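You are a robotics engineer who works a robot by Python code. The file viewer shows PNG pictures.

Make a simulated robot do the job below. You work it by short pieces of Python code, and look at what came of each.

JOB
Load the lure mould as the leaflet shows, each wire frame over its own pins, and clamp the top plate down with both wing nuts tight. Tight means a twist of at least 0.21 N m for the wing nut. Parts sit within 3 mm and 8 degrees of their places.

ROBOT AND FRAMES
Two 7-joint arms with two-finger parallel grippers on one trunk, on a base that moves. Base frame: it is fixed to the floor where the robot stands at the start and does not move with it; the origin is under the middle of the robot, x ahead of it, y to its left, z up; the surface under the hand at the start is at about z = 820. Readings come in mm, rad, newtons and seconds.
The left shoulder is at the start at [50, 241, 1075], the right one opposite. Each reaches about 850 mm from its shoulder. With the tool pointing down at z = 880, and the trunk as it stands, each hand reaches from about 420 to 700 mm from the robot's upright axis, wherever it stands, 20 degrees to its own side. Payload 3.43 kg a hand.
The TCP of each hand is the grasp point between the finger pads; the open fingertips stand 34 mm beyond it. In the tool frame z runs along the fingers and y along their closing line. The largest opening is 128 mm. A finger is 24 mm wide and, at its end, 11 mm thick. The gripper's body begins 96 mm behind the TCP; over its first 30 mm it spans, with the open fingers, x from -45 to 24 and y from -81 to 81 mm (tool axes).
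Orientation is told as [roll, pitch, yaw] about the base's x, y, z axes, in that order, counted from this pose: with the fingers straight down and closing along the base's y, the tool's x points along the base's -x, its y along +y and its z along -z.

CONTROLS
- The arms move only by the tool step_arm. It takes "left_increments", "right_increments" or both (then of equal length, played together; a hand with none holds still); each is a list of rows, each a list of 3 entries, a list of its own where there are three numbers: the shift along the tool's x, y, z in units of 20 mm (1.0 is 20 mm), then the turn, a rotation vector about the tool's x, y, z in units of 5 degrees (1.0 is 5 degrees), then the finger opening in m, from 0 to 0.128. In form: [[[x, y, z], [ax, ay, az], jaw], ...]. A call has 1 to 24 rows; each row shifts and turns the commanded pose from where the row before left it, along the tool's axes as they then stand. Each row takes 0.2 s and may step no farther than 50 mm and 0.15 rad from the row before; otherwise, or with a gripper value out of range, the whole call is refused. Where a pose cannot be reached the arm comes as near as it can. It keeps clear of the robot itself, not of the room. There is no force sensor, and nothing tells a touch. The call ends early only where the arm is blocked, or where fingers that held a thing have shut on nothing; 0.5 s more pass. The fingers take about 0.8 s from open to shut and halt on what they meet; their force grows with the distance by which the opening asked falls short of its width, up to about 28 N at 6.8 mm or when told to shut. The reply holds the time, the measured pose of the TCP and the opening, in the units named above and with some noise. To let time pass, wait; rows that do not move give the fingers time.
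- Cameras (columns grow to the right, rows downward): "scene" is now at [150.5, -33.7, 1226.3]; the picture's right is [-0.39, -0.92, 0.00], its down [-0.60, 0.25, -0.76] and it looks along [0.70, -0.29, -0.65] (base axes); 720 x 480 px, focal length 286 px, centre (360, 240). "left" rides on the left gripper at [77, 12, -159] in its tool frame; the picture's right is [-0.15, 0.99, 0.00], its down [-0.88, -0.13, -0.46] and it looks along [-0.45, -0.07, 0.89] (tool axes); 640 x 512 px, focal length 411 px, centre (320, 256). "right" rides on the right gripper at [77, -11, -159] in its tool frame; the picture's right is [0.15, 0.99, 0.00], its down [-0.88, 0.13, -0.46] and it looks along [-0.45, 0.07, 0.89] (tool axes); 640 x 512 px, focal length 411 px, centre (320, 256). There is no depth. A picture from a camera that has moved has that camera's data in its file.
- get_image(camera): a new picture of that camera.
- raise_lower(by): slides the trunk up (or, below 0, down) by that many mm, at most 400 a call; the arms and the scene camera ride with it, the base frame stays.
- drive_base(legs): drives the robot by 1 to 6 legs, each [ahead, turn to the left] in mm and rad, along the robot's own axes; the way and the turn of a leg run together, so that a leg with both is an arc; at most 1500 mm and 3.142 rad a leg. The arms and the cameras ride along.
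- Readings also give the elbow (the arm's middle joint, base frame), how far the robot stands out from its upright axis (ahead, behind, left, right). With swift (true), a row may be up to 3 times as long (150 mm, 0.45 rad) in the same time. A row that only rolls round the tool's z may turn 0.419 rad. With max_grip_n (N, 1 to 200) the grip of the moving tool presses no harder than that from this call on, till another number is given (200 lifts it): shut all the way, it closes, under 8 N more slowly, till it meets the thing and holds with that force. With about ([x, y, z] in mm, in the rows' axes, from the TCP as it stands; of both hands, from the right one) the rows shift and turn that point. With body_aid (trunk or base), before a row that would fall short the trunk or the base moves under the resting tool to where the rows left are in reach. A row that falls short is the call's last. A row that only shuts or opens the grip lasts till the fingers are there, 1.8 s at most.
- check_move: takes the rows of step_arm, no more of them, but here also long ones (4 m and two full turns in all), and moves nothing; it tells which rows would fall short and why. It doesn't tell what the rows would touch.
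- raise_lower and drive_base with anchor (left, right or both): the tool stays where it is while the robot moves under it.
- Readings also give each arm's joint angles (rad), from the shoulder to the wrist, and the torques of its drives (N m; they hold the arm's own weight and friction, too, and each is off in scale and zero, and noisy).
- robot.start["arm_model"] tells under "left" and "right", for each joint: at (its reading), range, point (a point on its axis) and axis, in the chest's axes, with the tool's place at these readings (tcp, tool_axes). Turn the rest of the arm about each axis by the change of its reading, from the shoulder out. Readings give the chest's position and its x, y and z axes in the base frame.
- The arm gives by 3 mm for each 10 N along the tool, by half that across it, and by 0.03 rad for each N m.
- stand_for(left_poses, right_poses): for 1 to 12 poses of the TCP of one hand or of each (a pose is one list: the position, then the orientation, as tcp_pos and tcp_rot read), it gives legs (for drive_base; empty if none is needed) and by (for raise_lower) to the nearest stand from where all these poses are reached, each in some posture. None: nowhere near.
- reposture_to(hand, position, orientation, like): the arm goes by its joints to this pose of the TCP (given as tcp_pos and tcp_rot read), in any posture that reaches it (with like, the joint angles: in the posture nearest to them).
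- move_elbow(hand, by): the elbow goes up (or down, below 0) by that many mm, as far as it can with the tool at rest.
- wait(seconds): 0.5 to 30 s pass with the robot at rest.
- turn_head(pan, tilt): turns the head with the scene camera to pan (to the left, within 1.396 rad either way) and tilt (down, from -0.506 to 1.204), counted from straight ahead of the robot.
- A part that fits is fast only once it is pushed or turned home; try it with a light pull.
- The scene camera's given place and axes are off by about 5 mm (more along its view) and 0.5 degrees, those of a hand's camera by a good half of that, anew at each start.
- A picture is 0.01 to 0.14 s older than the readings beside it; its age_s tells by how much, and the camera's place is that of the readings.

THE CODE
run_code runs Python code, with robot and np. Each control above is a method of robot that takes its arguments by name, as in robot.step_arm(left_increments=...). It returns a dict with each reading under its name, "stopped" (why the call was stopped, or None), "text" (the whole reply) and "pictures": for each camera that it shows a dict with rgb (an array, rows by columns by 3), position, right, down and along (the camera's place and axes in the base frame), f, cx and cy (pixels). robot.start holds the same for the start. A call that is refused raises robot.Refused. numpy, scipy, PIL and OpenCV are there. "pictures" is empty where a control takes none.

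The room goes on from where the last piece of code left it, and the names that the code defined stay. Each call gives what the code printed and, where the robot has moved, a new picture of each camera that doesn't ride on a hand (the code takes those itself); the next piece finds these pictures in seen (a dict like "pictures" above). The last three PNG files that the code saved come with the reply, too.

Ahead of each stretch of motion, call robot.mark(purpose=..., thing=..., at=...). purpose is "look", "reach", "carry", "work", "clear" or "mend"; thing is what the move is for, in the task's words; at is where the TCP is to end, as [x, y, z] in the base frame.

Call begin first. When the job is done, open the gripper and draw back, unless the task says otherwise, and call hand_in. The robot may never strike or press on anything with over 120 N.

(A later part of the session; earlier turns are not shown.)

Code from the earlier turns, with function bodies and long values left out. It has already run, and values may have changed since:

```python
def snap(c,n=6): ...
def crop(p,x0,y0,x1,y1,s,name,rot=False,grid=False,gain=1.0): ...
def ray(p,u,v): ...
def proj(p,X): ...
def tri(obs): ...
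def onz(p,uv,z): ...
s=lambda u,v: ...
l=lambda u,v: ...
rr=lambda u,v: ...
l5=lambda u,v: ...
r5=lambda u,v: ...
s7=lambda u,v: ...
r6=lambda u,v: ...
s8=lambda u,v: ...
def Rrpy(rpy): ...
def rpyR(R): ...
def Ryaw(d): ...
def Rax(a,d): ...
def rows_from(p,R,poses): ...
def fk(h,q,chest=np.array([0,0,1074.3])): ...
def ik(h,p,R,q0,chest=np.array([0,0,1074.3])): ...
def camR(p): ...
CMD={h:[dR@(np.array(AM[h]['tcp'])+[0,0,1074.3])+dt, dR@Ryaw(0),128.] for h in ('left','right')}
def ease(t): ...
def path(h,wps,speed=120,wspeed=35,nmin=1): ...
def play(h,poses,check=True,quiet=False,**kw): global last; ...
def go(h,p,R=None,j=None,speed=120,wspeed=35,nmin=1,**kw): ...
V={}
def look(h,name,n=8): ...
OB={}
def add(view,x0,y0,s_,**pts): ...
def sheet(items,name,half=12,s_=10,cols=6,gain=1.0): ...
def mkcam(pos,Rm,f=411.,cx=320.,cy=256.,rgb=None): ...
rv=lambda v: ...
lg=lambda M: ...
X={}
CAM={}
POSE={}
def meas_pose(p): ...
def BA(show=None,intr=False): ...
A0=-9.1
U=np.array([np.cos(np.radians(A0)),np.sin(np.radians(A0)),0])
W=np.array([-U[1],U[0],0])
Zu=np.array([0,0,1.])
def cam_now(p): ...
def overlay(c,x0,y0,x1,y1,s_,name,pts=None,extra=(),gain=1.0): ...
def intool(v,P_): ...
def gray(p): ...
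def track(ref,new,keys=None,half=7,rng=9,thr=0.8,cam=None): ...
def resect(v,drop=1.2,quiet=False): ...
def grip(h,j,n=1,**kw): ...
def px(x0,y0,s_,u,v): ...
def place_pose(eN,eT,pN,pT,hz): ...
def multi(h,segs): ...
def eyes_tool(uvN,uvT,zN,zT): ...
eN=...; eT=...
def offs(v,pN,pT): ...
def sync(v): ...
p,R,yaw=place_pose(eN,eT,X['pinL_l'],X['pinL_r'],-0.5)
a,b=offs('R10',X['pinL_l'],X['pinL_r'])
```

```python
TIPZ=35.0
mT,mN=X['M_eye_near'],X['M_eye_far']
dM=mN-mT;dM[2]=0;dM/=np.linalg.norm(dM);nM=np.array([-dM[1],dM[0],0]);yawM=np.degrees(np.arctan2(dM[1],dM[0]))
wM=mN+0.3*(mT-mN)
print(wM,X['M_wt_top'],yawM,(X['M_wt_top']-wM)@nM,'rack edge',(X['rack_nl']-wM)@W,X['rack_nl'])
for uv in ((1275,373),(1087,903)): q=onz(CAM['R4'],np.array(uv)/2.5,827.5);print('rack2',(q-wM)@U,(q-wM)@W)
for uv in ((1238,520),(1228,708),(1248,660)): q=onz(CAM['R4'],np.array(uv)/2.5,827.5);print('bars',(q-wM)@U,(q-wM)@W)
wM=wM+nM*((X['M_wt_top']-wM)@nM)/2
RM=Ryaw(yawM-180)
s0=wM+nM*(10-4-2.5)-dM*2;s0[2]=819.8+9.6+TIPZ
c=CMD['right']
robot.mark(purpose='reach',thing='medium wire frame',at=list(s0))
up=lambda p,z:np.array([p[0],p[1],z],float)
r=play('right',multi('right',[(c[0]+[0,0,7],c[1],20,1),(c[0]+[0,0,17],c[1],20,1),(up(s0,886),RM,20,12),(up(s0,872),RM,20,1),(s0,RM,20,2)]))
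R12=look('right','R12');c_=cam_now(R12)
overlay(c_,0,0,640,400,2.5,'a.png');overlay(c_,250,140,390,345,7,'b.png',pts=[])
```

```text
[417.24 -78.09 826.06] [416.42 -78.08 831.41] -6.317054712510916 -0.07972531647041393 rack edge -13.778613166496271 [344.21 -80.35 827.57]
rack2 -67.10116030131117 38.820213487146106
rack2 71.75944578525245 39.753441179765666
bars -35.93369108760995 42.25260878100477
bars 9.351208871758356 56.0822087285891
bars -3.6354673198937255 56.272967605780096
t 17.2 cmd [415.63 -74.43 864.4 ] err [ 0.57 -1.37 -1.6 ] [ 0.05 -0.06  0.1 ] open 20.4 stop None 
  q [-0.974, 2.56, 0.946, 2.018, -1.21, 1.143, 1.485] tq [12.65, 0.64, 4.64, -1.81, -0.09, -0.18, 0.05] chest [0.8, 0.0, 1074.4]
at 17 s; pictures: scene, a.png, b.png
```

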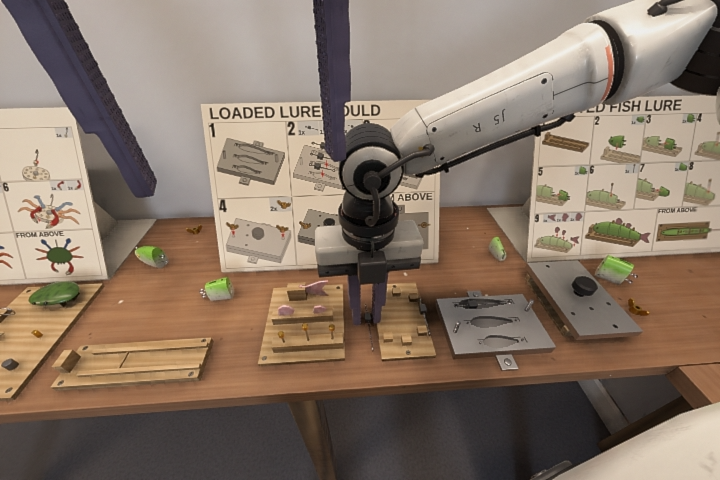

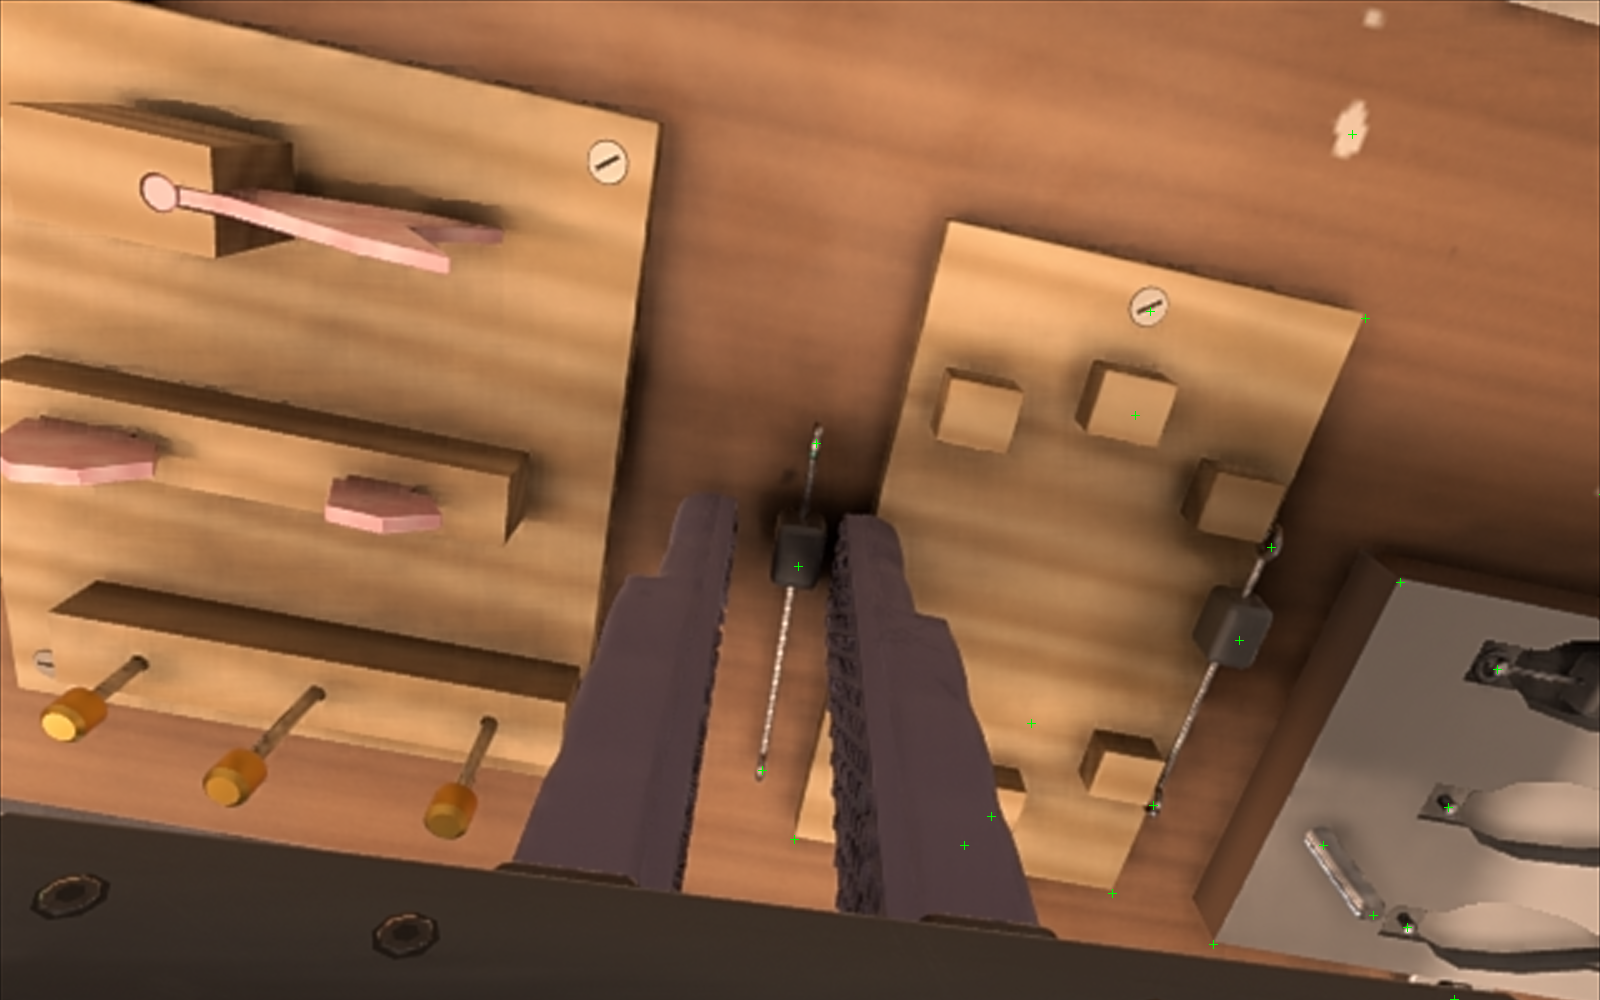

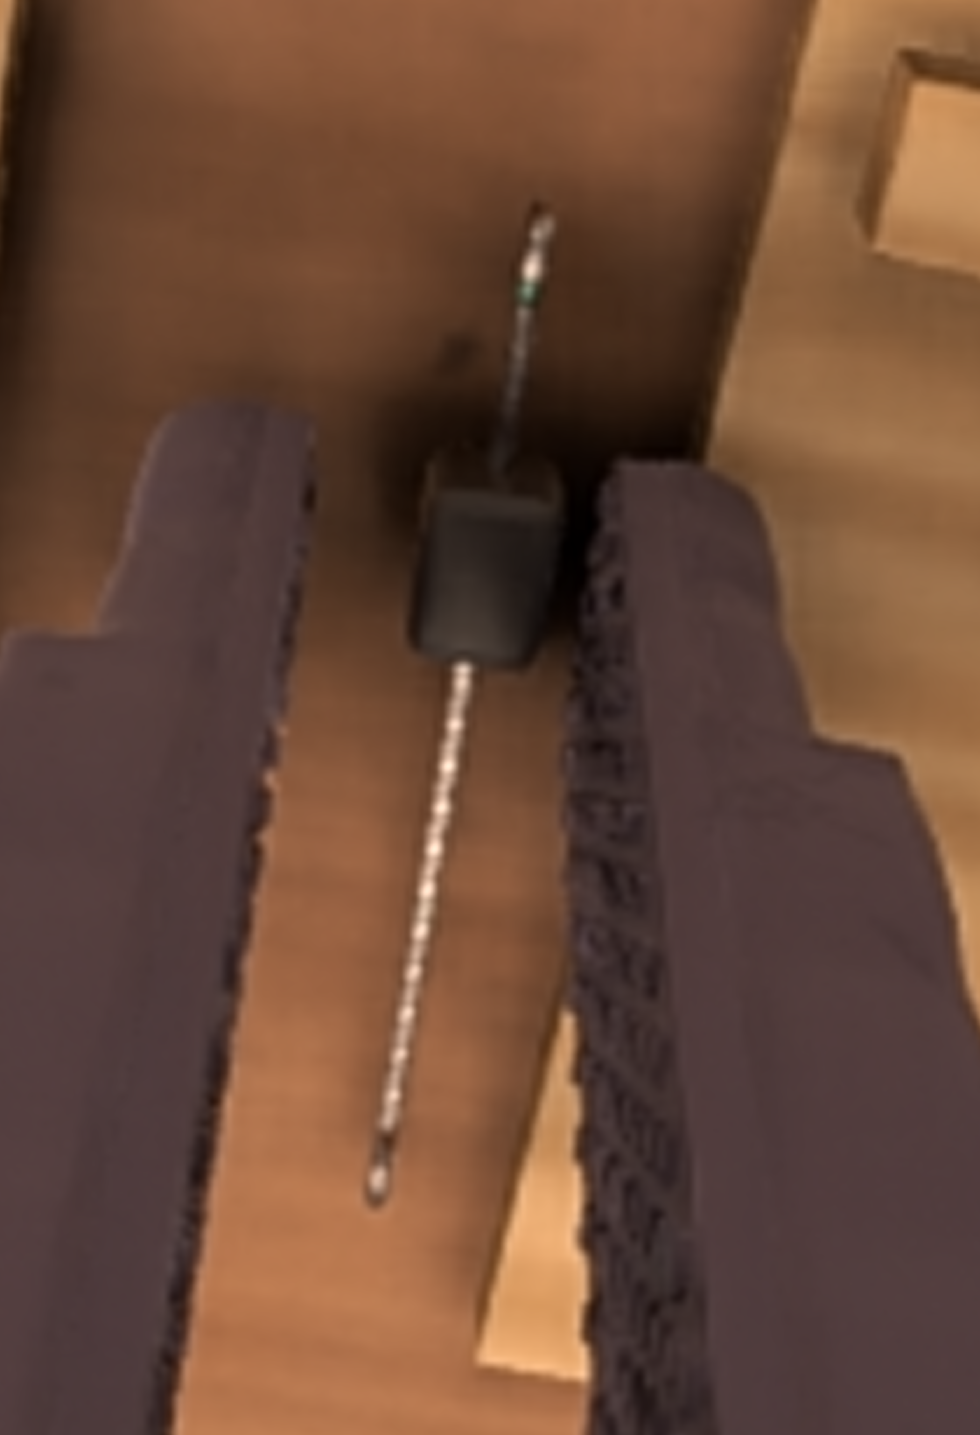

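```python
add('R12',0,0,2.5,screw_far=(1149,306.5),rack_fr=(1364,314),rack_nl=(795.5,836.5),rack_nr=(1112,889),mould_fl=(1400,579),mould_nl=(1213,941),sp5=(1350.5,129),pinM_l=(1447,803),pinS_l=(1406,923))
sheet([(k,R12,uv) for (v,k),uv in OB.items() if v=='R12'],'a.png',half=10,s_=12,cols=5)
OLD={k:v for k,v in OB.items() if k[1][:2] in('M_','S_')}
for k in OLD: del OB[k]
for v in ('R5','R8','R9','R11'):
    for k in [k for k in OB if k[0]==v]: OLD[k]=OB.pop(k)
BA(show=['pin','mould','sp1','rack','stud'])
print('contact: tcp above mould',POSE['R10'][0][2]-X['mould_nl'][2])
zt=X['sp1'][2]
mN=onz(CAM['R12'],px(250,140,7,532,254),zt+5.5);mT=onz(CAM['R12'],px(250,140,7,380,1168),zt+5.5);wt=onz(CAM['R12'],px(250,140,7,484,580),zt+11)
print(mN,mT,np.linalg.norm(mN-mT),wt,POSE['R12'][0],[intool('R12',q) for q in (mN,mT,wt)])
```

```text
cost 190.45980749743543 379 mount [ 3.94  2.71 -2.8   0.45  0.53 -1.21  0.84  1.92  0.6  -0.59 -0.22  0.91  0.27  0.7   0.02  0.  ] 
 sd [0.25 0.23 0.49 0.18 0.18 0.2  0.44 0.44 0.54 0.36 0.38 0.25 0.07 0.12 0.3  0.1 ]
L0 d [-0.07  0.01  0.25 -0.06 -0.01  0.09] rms 0.20 stud_r_top [-0.58  0.64]
R0 d [ 0.21  0.03  0.08 -0.1  -0.06  0.12] rms 0.20 stud_r_top [-0.01  0.68]
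R1 d [-0.46 -0.12 -0.02 -0.13  0.24  0.07] rms 0.17 mould_nl [-0.34 -0.2 ]
R10 d [ 0.04 -0.21  0.17  0.1  -0.1   0.05] rms 0.19 mould_nl [-0.37 -0.53] vs cmd [-0.09  0.29  0.81] [-0.07  0.07 -0.01]
R12 d [-0.17  0.02  0.26 -0.12  0.08 -0.1 ] rms 0.18 rack_nl [-0.4  -0.07] vs cmd [ 0.59 -0.57 -1.84] [-0.02 -0.06  0.12]
R2 d [ 0.1   0.3  -1.06 -0.03  0.05  0.12] rms 0.18 pinL_l [ 0.47 -0.04] vs cmd [-0.74 -0.58 -1.29] [-0.01  0.13  0.25]
R3 d [ 0.11  0.51  0.52 -0.05 -0.23 -0.11] rms 0.18 stud_l_top [ 0.26 -0.48] vs cmd [-0.41  0.22  0.21] [ 0.01 -0.26  0.07]
R4 d [-0.43  0.1  -0.06  0.12 -0.06 -0.11] rms 0.14 pinM_l [-0.28 -0.43] vs cmd [1.37 0.13 1.3 ] [0.18 0.19 0.21]
R6 d [ 0.23 -0.8  -0.58  0.15  0.02 -0.29] rms 0.14 tab_far [-0.06 -0.31] vs cmd [0.82 0.3  1.64] [0.19 0.18 0.17]
R7 d [ 0.39  0.04  0.11 -0.04  0.05  0.07] rms 0.14 mould_nl [-0.22 -0.44] vs cmd [-0.45  0.59  2.77] [-0.    0.09 -0.07]
S0 d [ 0.2   2.21 -1.06 -0.18 -0.49 -1.4 ] rms 0.17 mould_fl [-0.03 -0.45]
rack_nl [344.4  -80.45 827.1 ] [0.21 0.22 0.55]
pinS_r [ 321.79 -291.19  835.19] [0.22 0.23 0.54]
pinS_l [ 331.65 -228.16  835.21] [0.19 0.19 0.54]
pinM_r [ 354.13 -303.56  835.18] [0.26 0.24 0.55]
pinM_l [ 366.5  -226.47  835.15] [0.19 0.18 0.54]
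pinL_r [ 387.44 -316.02  835.17] [0.27 0.25 0.55]
mould_nr [ 300.15 -331.5   835.14] [0.25 0.26 0.55]
mould_nl [ 323.77 -183.19  835.09] [0.19 0.18 0.54]
mould_fr [ 396.99 -346.73  835.13] [0.26 0.26 0.55]
stud_l_base [ 356.54 -199.76  837.59] [0.3 0.3 0.8]
stud_l_top [ 356.55 -199.63  860.65] [0.18 0.18 0.56]
stud_r_base [ 365.91 -330.32  836.23] [0.35 0.35 0.82]
stud_r_top [ 365.94 -330.56  860.59] [0.27 0.25 0.57]
mould_fl [ 420.4  -198.68  835.18] [0.19 0.18 0.54]
sp1 [ 418.75 -296.62  819.23] [0.24 0.24 0.56]
rack_nr [ 331.74 -159.02  827.06] [0.19 0.18 0.55]
pinL_l [ 401.9  -224.97  835.1 ] [0.21 0.2  0.55]
rack_fr [ 469.56 -180.98  827.1 ] [0.21 0.2  0.55]
contact: tcp above mould 35.32944546563476
[440.4  -80.41 824.73] [362.3  -71.73 824.73] 78.58509748854196 [417.61 -78.01 830.23] [416.22 -75.   862.56] [array([24.59,  2.75, 37.86]), array([-54.  ,   2.56,  37.77]), array([ 1.67,  2.83, 32.33])]
at 17 s; pictures: a.png
```

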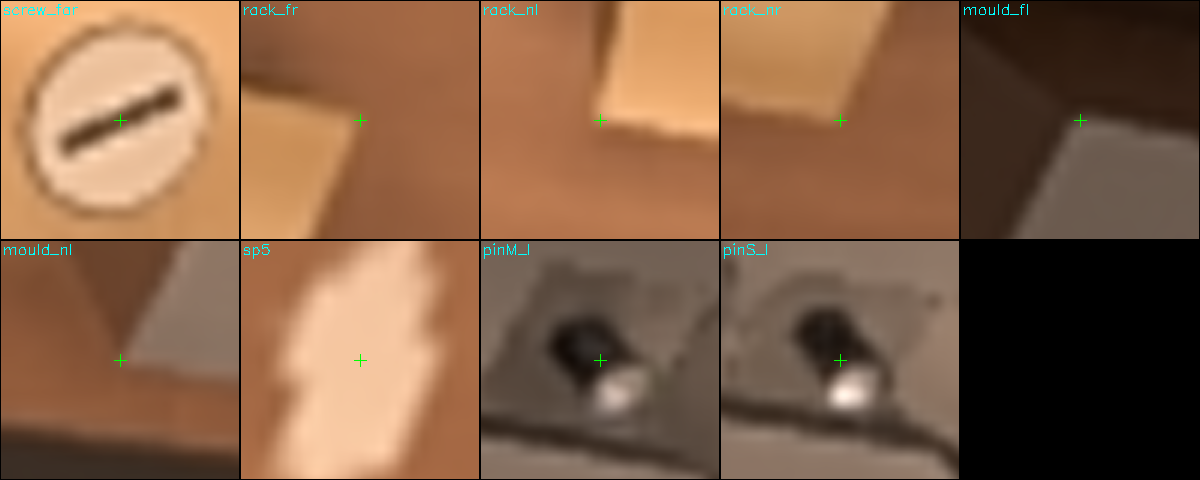

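```python
TIPZ=35.3
sync('R12');c=CMD['right']
arc=[(1.6,0.25),(3.0,0.4),(4.2,1.35),(5.5,2.25),(7,3.05),(8.6,3.55),(10.4,3.75),(12.8,3.7)]
ps=[(c[0]+nM*s_+Zu*z_,c[1],20) for s_,z_ in arc]
robot.mark(purpose='work',thing='medium wire frame',at=list(ps[-1][0]))
r=play('right',ps)
R13=look('right','R13');track('R12','R13');resect('R13')
overlay(CAM['R13'],0,0,640,400,2.5,'a.png',pts=[]);overlay(CAM['R13'],250,140,390,345,7,'b.png',pts=[])
```

```text
t 19.2 cmd [417.63 -62.28 866.26] err [ 0.67 -0.72  0.14] [ 0.02  0.   -0.03] open 20.4 stop None 
  q [-1.04, 2.562, 1.042, 1.99, -1.239, 1.211, 1.515] tq [13.21, 0.23, 5.06, -2.01, 0.1, -0.01, -0.02] chest [0.8, 0.0, 1074.2]
R13 6 rms 0.22 pose [417.86 -63.33 866.97] [ -0.     0.11 173.8 ] vs meas [ 0.04  0.19 -0.26] vs cmd [ 0.24 -1.05  0.71] [ 0.02 -0.05 -0.  ]
at 19 s; pictures: scene, a.png, b.png
```

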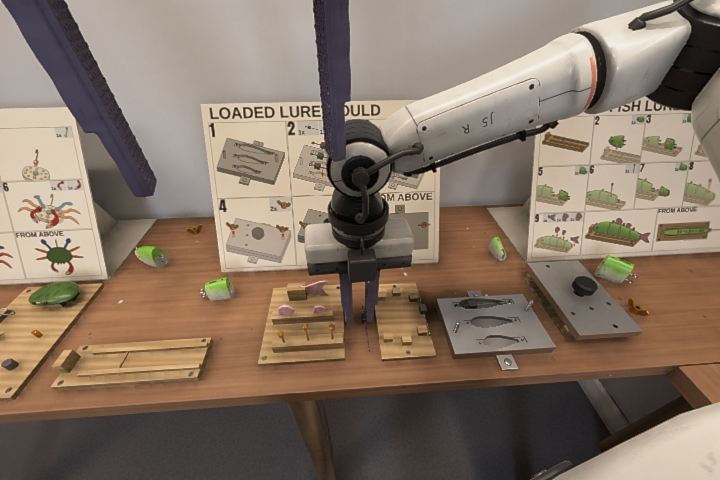

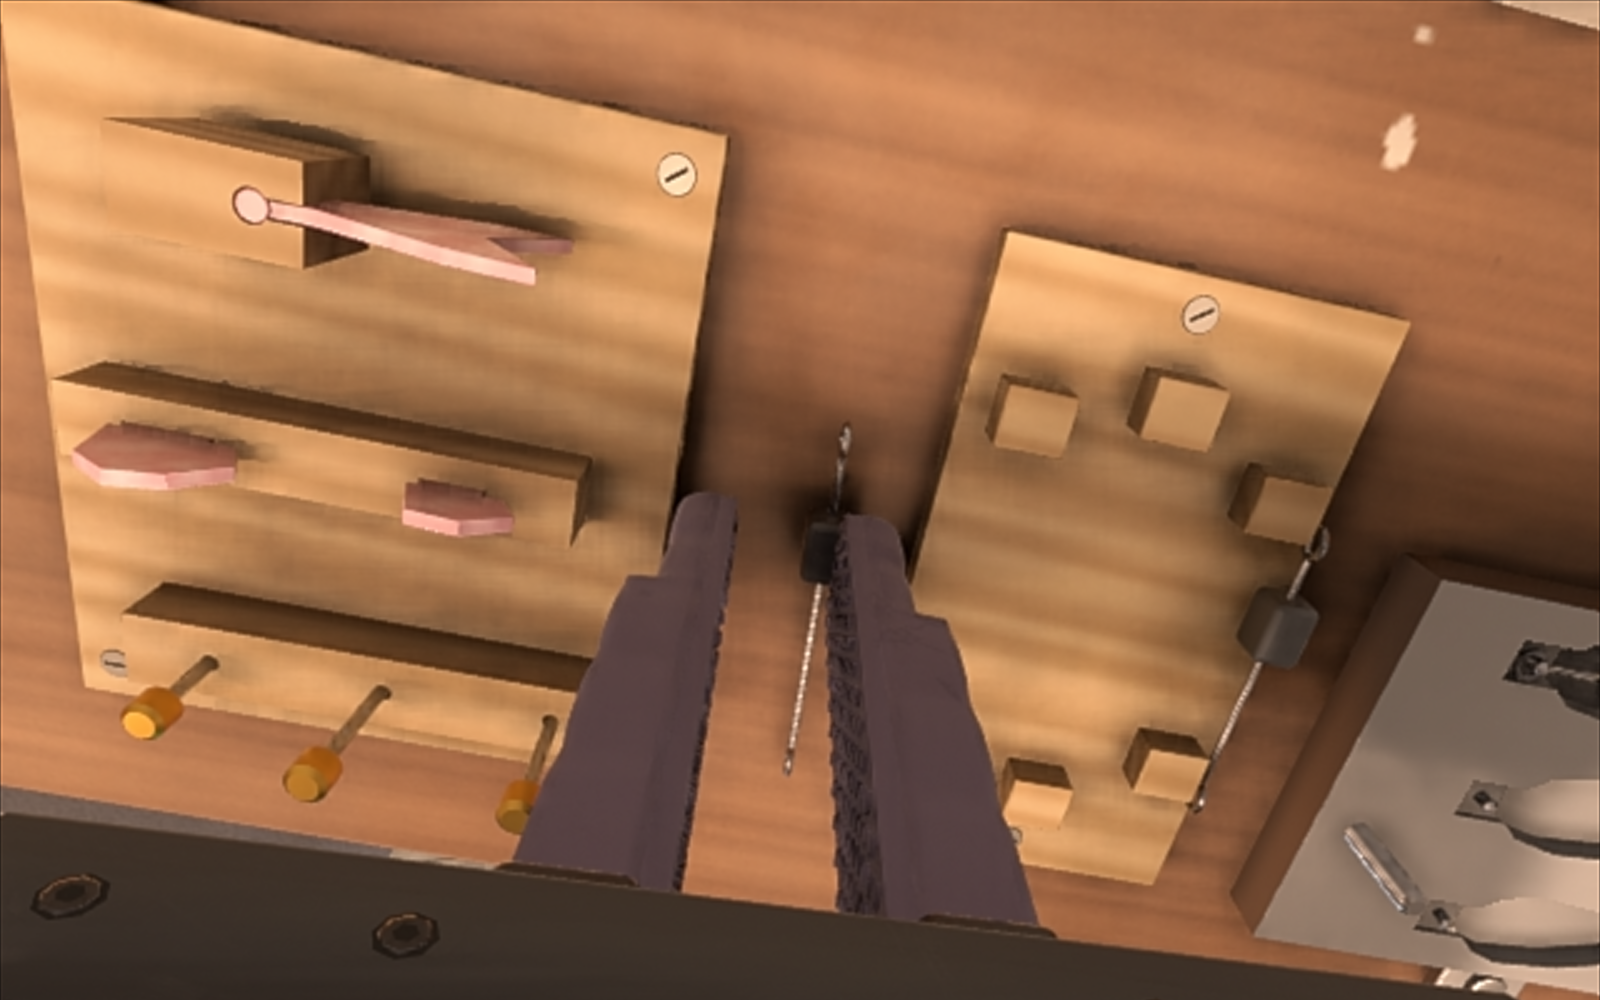

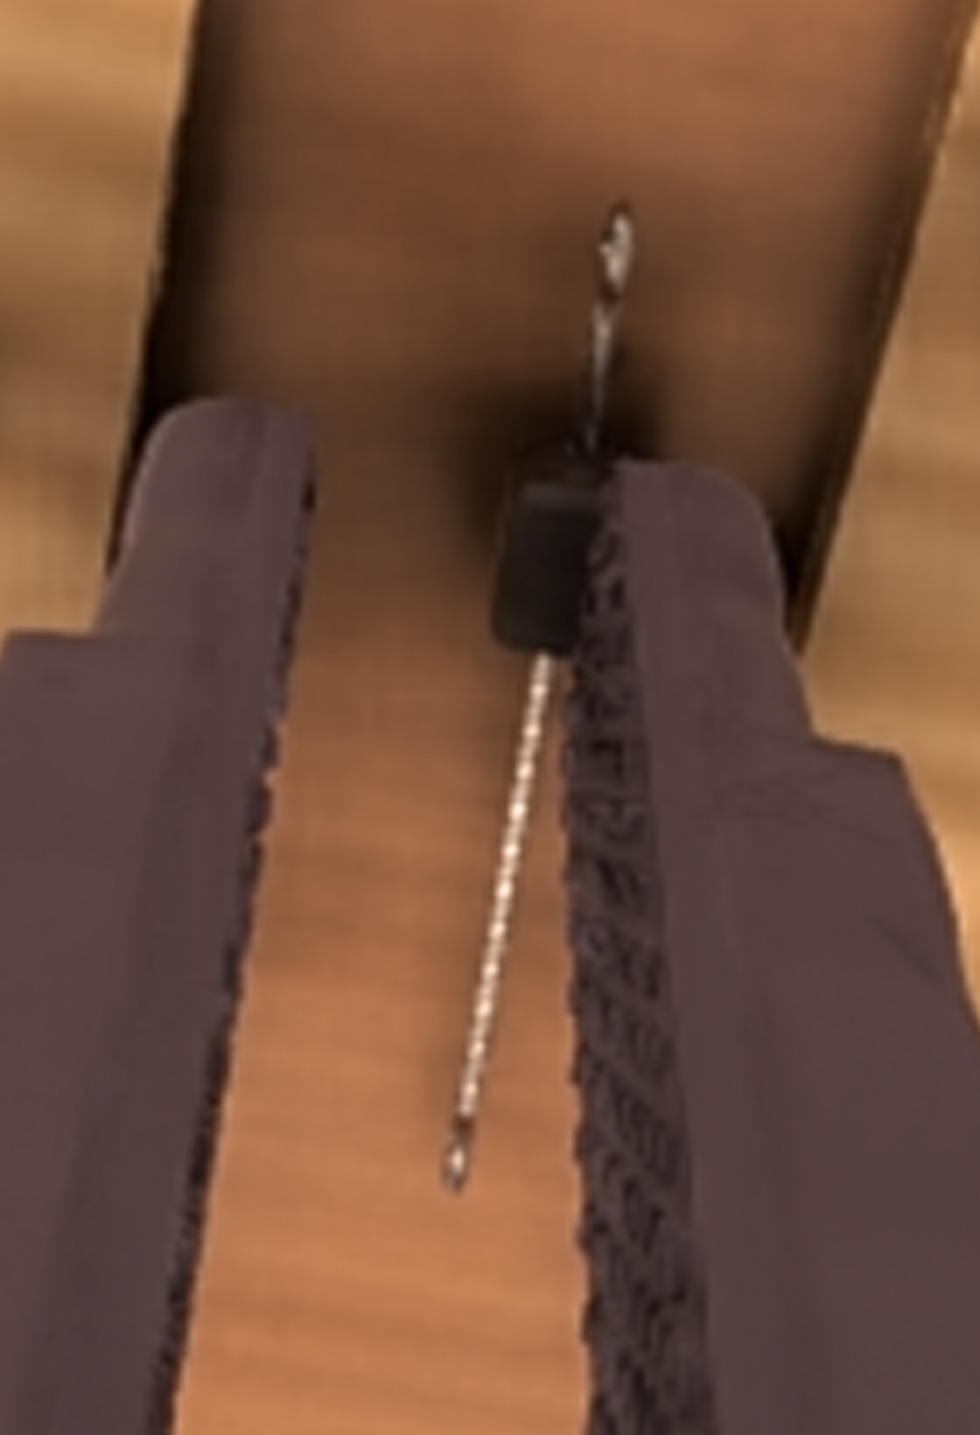

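```python
mN=onz(CAM['R13'],px(250,140,7,616,250),zt+5.5);mT=onz(CAM['R13'],px(250,140,7,459,1155),zt+5.5)
dM=mN-mT;print(np.linalg.norm(dM));dM/=np.linalg.norm(dM);nM=np.array([-dM[1],dM[0],0]);yawM=np.degrees(np.arctan2(dM[1],dM[0]))
wM=mN+0.3*(mT-mN);print(wM,yawM,'rack edge',(X['rack_nl']-wM)@W,intool('R13',wM))
RC=(X['L_eye_near']+X['L_eye_far'])/2;print(RC);RC[2]=837.2
POST={'M_n':RC+39*U+26*W,'M_t':RC-39*U+26*W,'S_n':RC+32*U-26*W,'S_t':RC-32*U-26*W}
cs=[p+a*7*U+b*7*W for p in POST.values() for a in(-1,1) for b in(-1,1)]
overlay(CAM['R13'],360,80,580,360,5,'a.png',pts=[],extra=cs)
sync('R13');c=CMD['right']
g=wM+1.0*nM-2.5*dM;g[2]=zt+5.3+TIPZ;RM=Ryaw(yawM-180)
robot.mark(purpose='reach',thing='medium wire frame',at=list(g))
r=play('right',multi('right',[(up(g,c[0][2]),RM,14.5,3),(g,RM,14.5,3)]))
R14=look('right','R14');track('R12','R14');resect('R14');print([intool('R14',q) for q in (mN,mT,wM)])
overlay(CAM['R14'],250,140,390,345,7,'b.png',pts=[],extra=[mN,mT])
```

```text
79.16917349976671
[417.77 -72.42 824.73] -6.004129287969417 rack edge -19.533374994670357 [ 0.81  9.05 42.24]
[ 406.93 -130.93  838.23]
t 20.6 cmd [415.39 -71.16 859.83] err [1.01 0.06 5.37] [ 0.08 -0.3   0.01] open 14.3 stop None 
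  q [-1.031, 2.541, 1.028, 2.011, -1.25, 1.203, 1.513] tq [8.95, 1.07, 2.39, -1.13, -0.16, -0.24, -0.04] chest [-1.4, -0.9, 1074.8]
R14 8 rms 0.24 pose [416.01 -70.22 865.72] [ -0.09   0.33 173.87] vs meas [-0.31  0.85 -0.19] vs cmd [0.62 0.94 5.89] [ 0.06 -0.34 -0.13]
[array([25.5 ,  2.01, 41.14]), array([-53.67,   2.19,  40.68]), array([ 1.75,  2.06, 41.  ])]
at 21 s; pictures: scene, a.png, b.png
```

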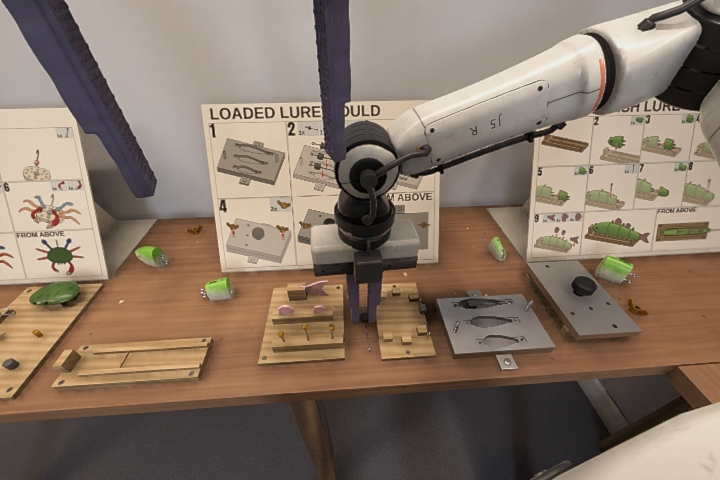

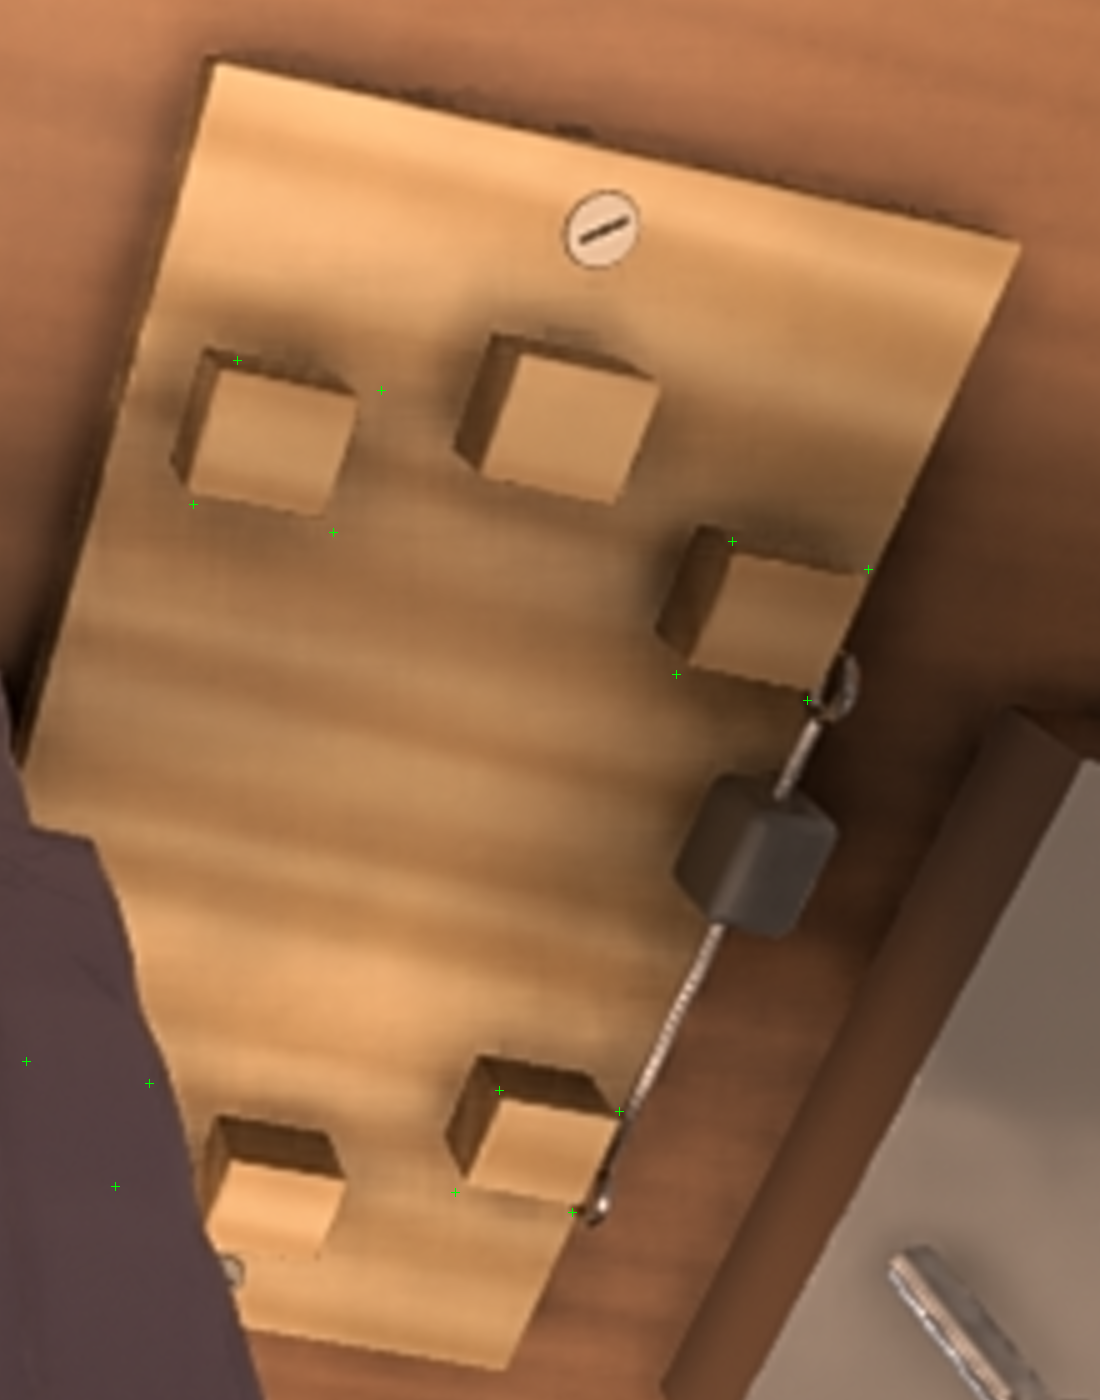

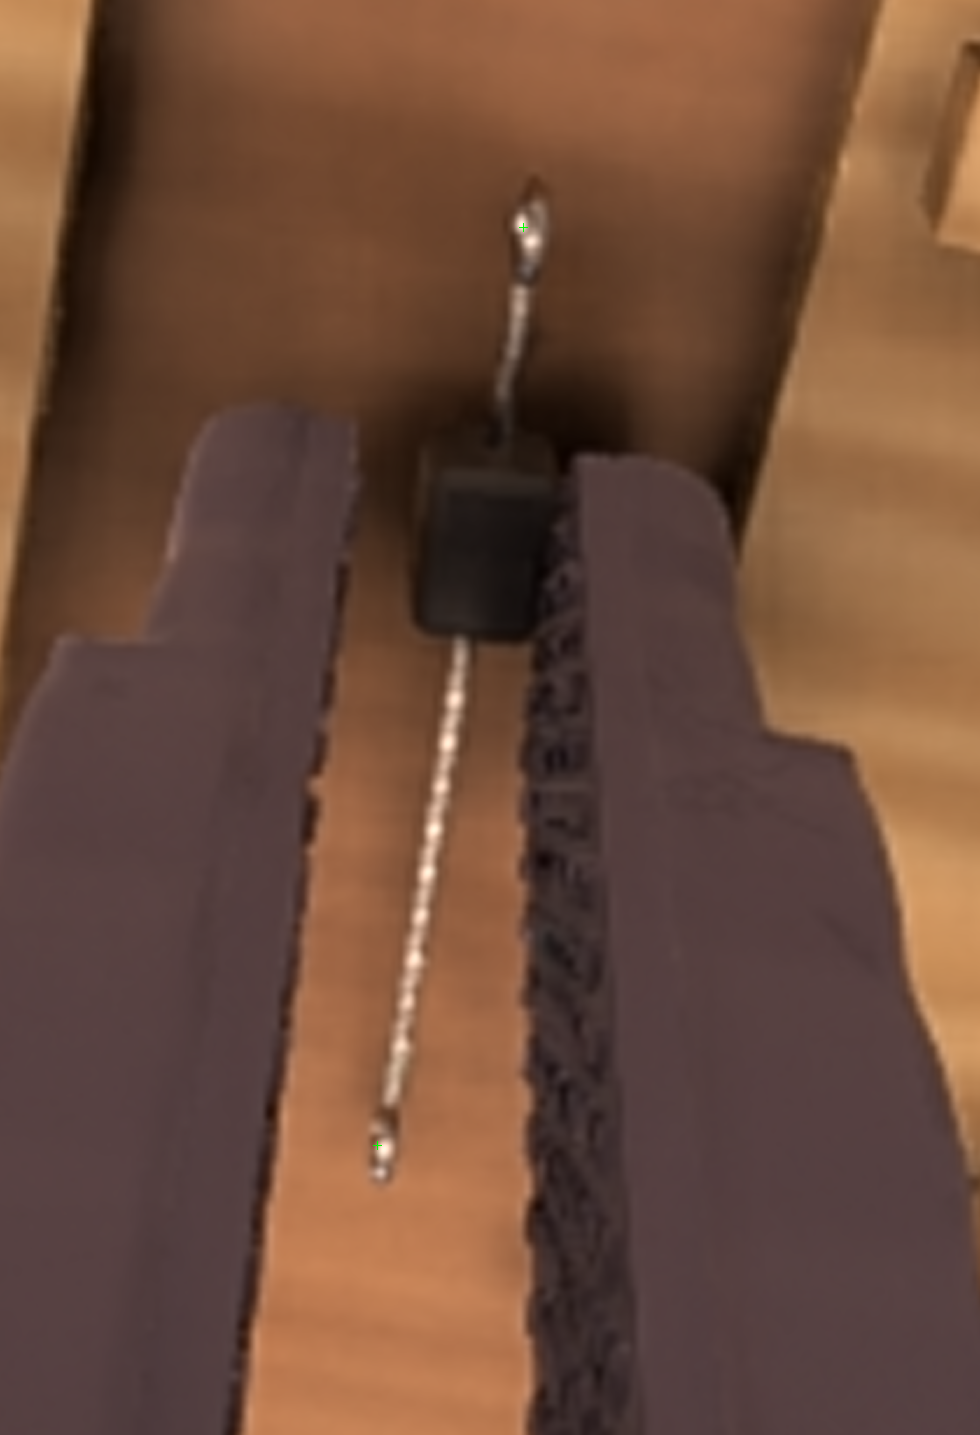

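```python
POST={'M_n':RC+39*U+27.2*W,'M_t':RC-39*U+27.2*W,'S_n':RC+32*U-26.8*W,'S_t':RC-32*U-26.8*W}
c=CMD['right']
robot.mark(purpose='mend',thing='medium wire frame',at=list(c[0]-1.5*nM))
r=play('right',multi('right',[(c[0]+6.8*Zu,c[1],18,2),(c[0]+6.8*Zu-2.0*nM,c[1],18,2),(c[0]+3.6*Zu-2.0*nM,c[1],18,2)]))
R15=look('right','R15');track('R12','R15');resect('R15');print([intool('R15',q) for q in (mN,mT,wM)])
overlay(CAM['R15'],250,140,390,345,7,'b.png',pts=[],extra=[mN,mT])
```

```text
t 22.3 cmd [415.18 -73.15 863.43] err [ 0.72 -0.35 -0.93] [ 0.06  0.05 -0.22] open 18.6 stop None 
  q [-1.031, 2.532, 1.021, 2.014, -1.246, 1.201, 1.506] tq [12.98, 0.65, 5.21, -2.03, -0.03, -0.14, -0.06] chest [-0.9, -0.4, 1074.2]
R15 8 rms 0.29 pose [415.24 -72.83 863.41] [ -0.08  -0.14 173.8 ] vs meas [-0.44  0.5   0.52] vs cmd [ 0.06  0.32 -0.01] [ 0.09  0.13 -0.2 ]
[array([26.32, -0.72, 38.62]), array([-52.85,  -0.44,  38.82]), array([ 2.57, -0.63, 38.68])]
at 22 s; pictures: scene, b.png
```

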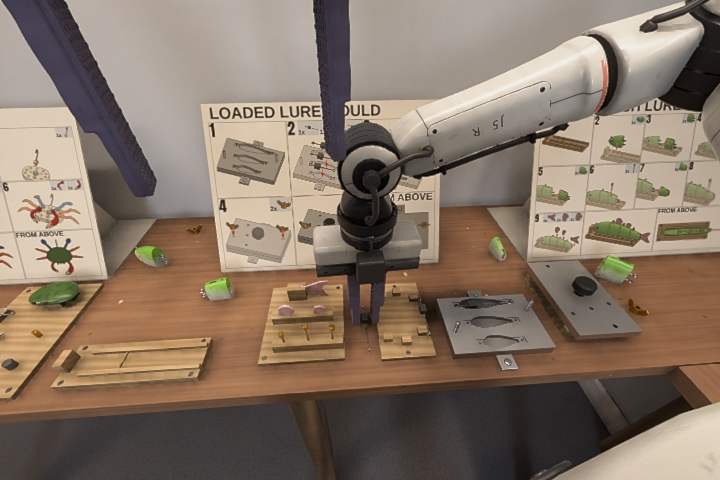

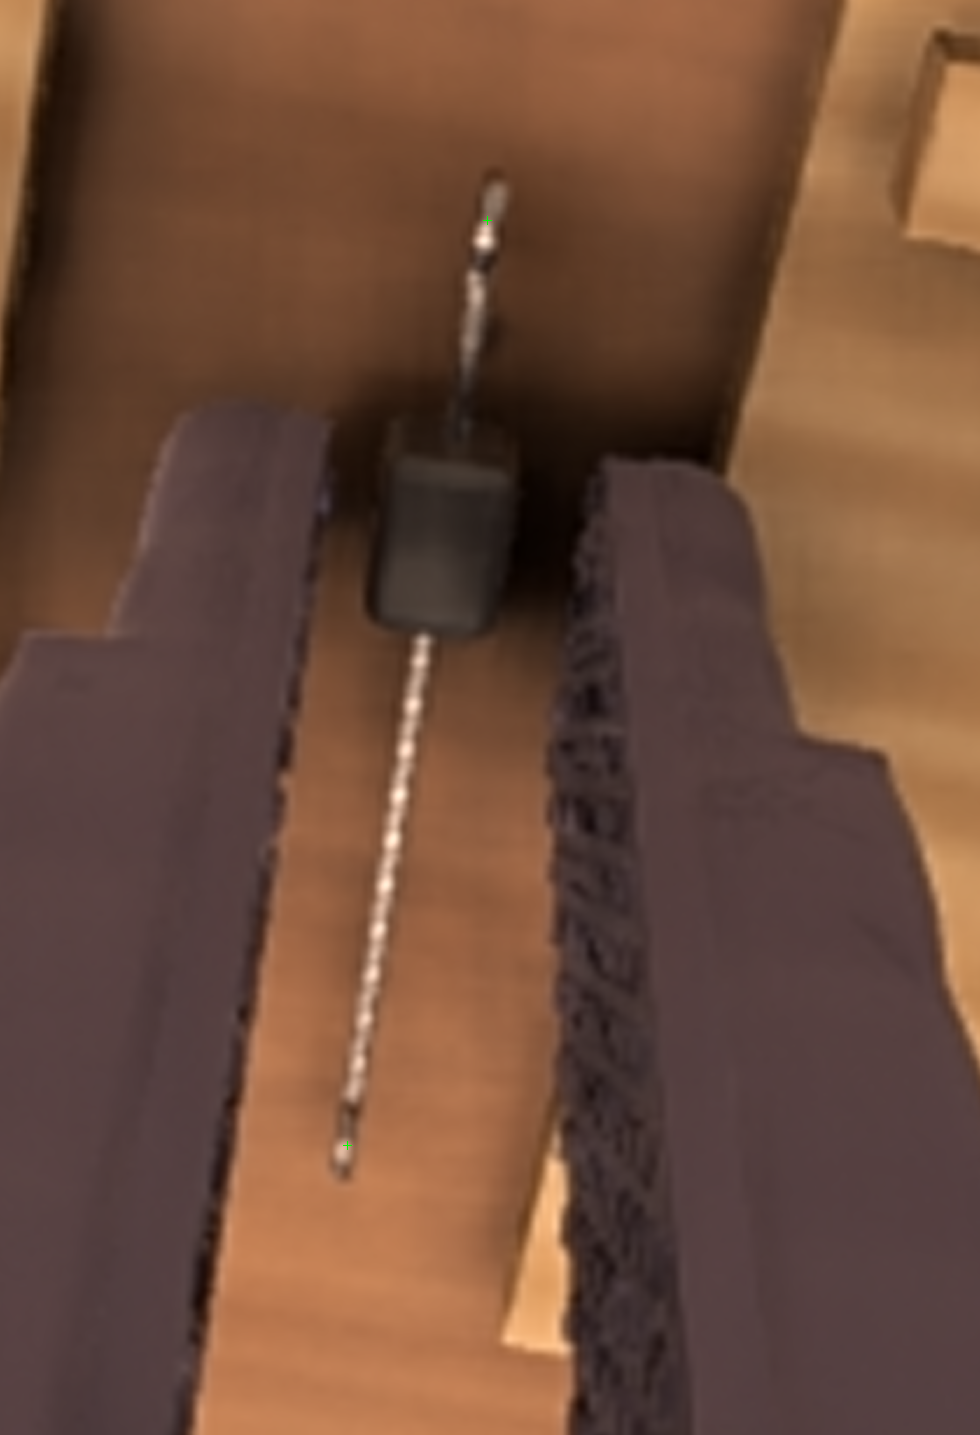

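```python
sync('R15');c=CMD['right']
g=c[0]+1.6*nM-3.3*Zu
robot.mark(purpose='reach',thing='medium wire frame',at=list(g))
r=play('right',multi('right',[(c[0]+1.6*nM-0.4*Zu,c[1],13,3),(g,c[1],13,2),(g,c[1],0,1)]),max_grip_n=10)
R16=look('right','R16');track('R12','R16');resect('R16');print([intool('R16',q) for q in (mN,mT,wM)])
overlay(CAM['R16'],250,140,390,345,7,'b.png',pts=[],extra=[mN,mT])
```

```text
t 24.2 cmd [415.41 -71.24 860.11] err [ 1.39  0.44 -0.61] [-0.03 -0.14 -0.02] open 9.1 stop None 
  q [-1.037, 2.543, 1.018, 2.009, -1.25, 1.194, 1.511] tq [12.65, 0.26, 4.77, -1.67, -0.05, -0.28, 0.0] chest [-1.0, -0.4, 1074.2]
R16 8 rms 0.29 pose [415.88 -70.48 860.92] [ -0.02  -0.02 173.83] vs meas [-1.16  0.36  0.46] vs cmd [0.48 0.77 0.81] [-0.07 -0.12  0.03]
[array([25.85,  1.67, 36.19]), array([-53.32,   1.91,  36.21]), array([ 2.1 ,  1.74, 36.19])]
at 24 s; pictures: scene, b.png
```

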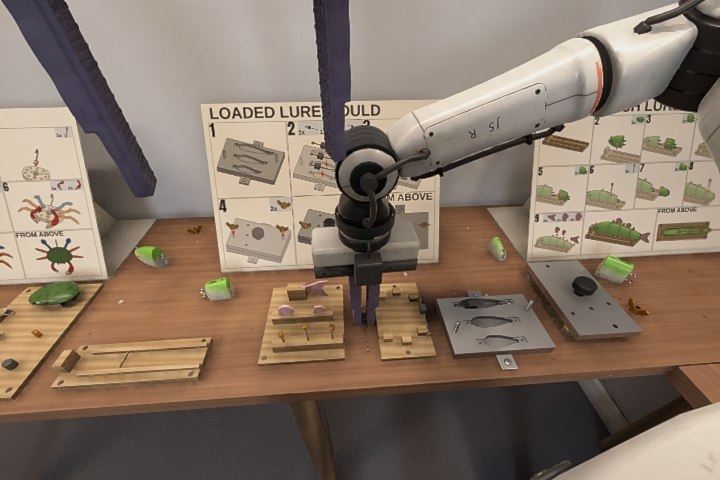

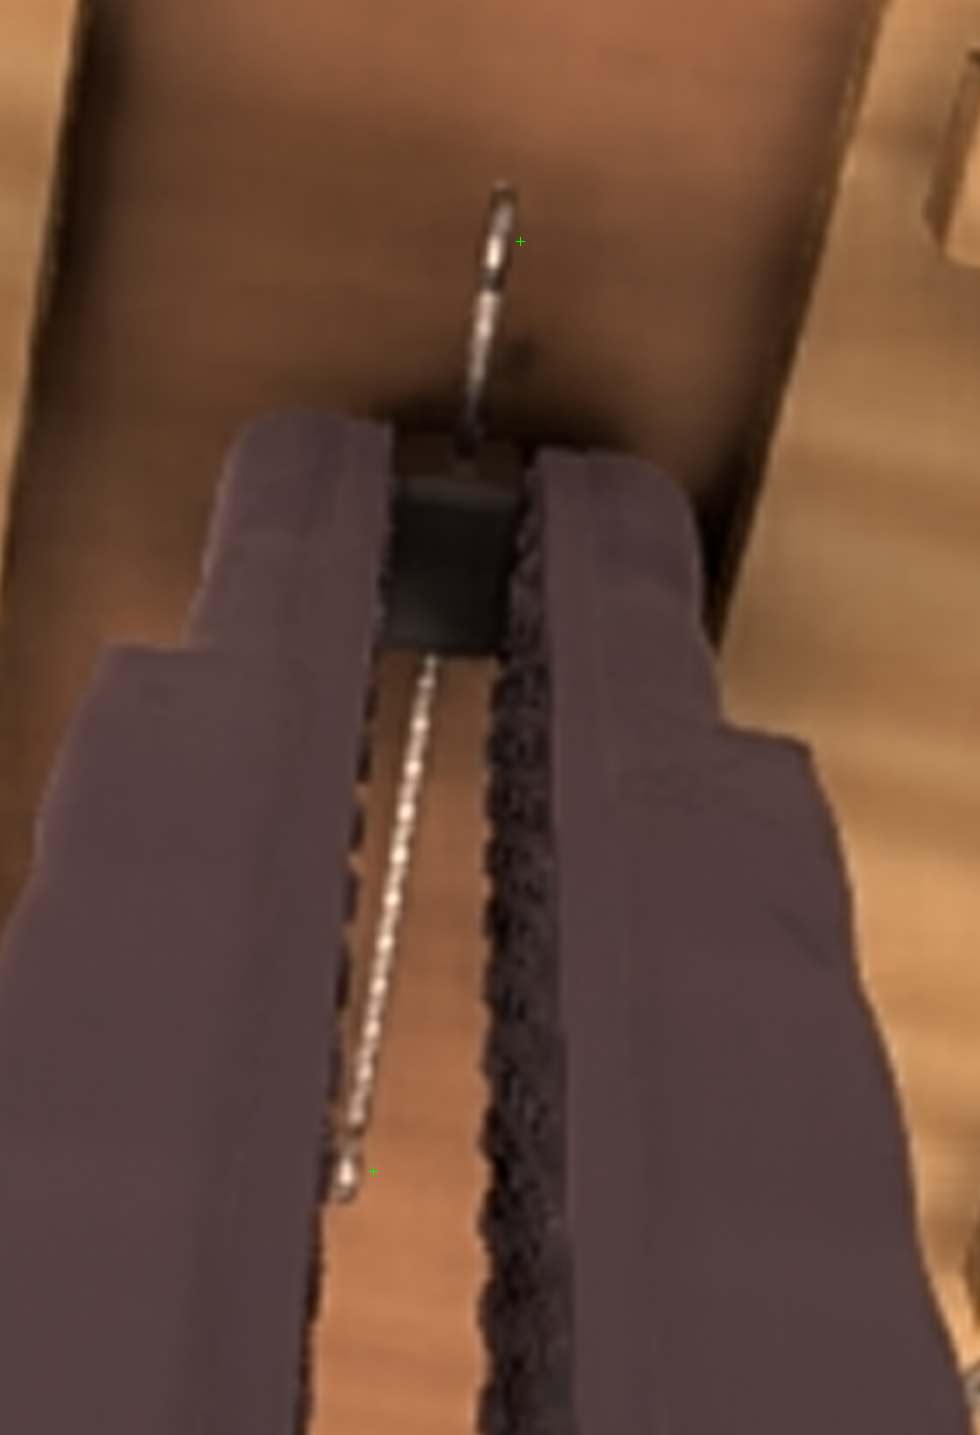

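```python
sync('R16');c=CMD['right']
eN,eT=np.array([25.4,0,36.2]),np.array([-52.6,0,36.2])
def post_pose(k,tilt,dz):
    R=Rax(U,tilt)@Ryaw(A0-180)
    m=(POST[k+'_n']+POST[k+'_t'])/2+W*1.5*np.sign(tilt)+Zu*(3.15*np.cos(np.radians(tilt))+0.75+dz)
    return m-R@(eN+eT)/2,R
p,R=post_pose('M',22,0.3);print(p)
robot.mark(purpose='carry',thing='medium wire frame',at=list(p))
R1_=Rax(U,5)@c[1]
r=play('right',multi('right',[(c[0]+7*Zu,c[1],0,1),(c[0]+20*Zu-5*W,R1_,0,2),(p+4*Zu,R,0,5),(p,R,0,2)]))
R17=look('right','R17');track('R12','R17');resect('R17');offs('R17',POST['M_n'],POST['M_t'])
overlay(CAM['R17'],0,0,640,400,2,'a.png',pts=[]);overlay(CAM['R17'],250,140,390,345,7,'b.png',pts=[],extra=[POST['M_n'],POST['M_t']])
```

```text
[ 422.76 -118.13  874.73]
t 26.5 cmd [ 422.76 -118.13  874.73] err [-0.86  0.23 -0.73] [ 0.  -0.   0.3] open 9.1 stop None 
  q [-0.859, 2.1, 0.803, 2.176, -1.232, 0.911, 1.241] tq [10.07, 3.67, 4.97, -0.92, 0.13, -0.32, 0.05] chest [-1.1, -0.4, 1074.4]
R17 4 rms 0.20 pose [ 422.63 -118.76  873.62] [-21.95   0.06 171.15] vs meas [ 0.1  -0.54 -0.08] vs cmd [-0.12 -0.63 -1.11] [-0.06 -0.05  0.25]
nose u,v,z [-0.04  0.94  2.87] tail [-0.04  0.6   2.79] tip above mould 6.99
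at 27 s; pictures: scene, a.png, b.png
```

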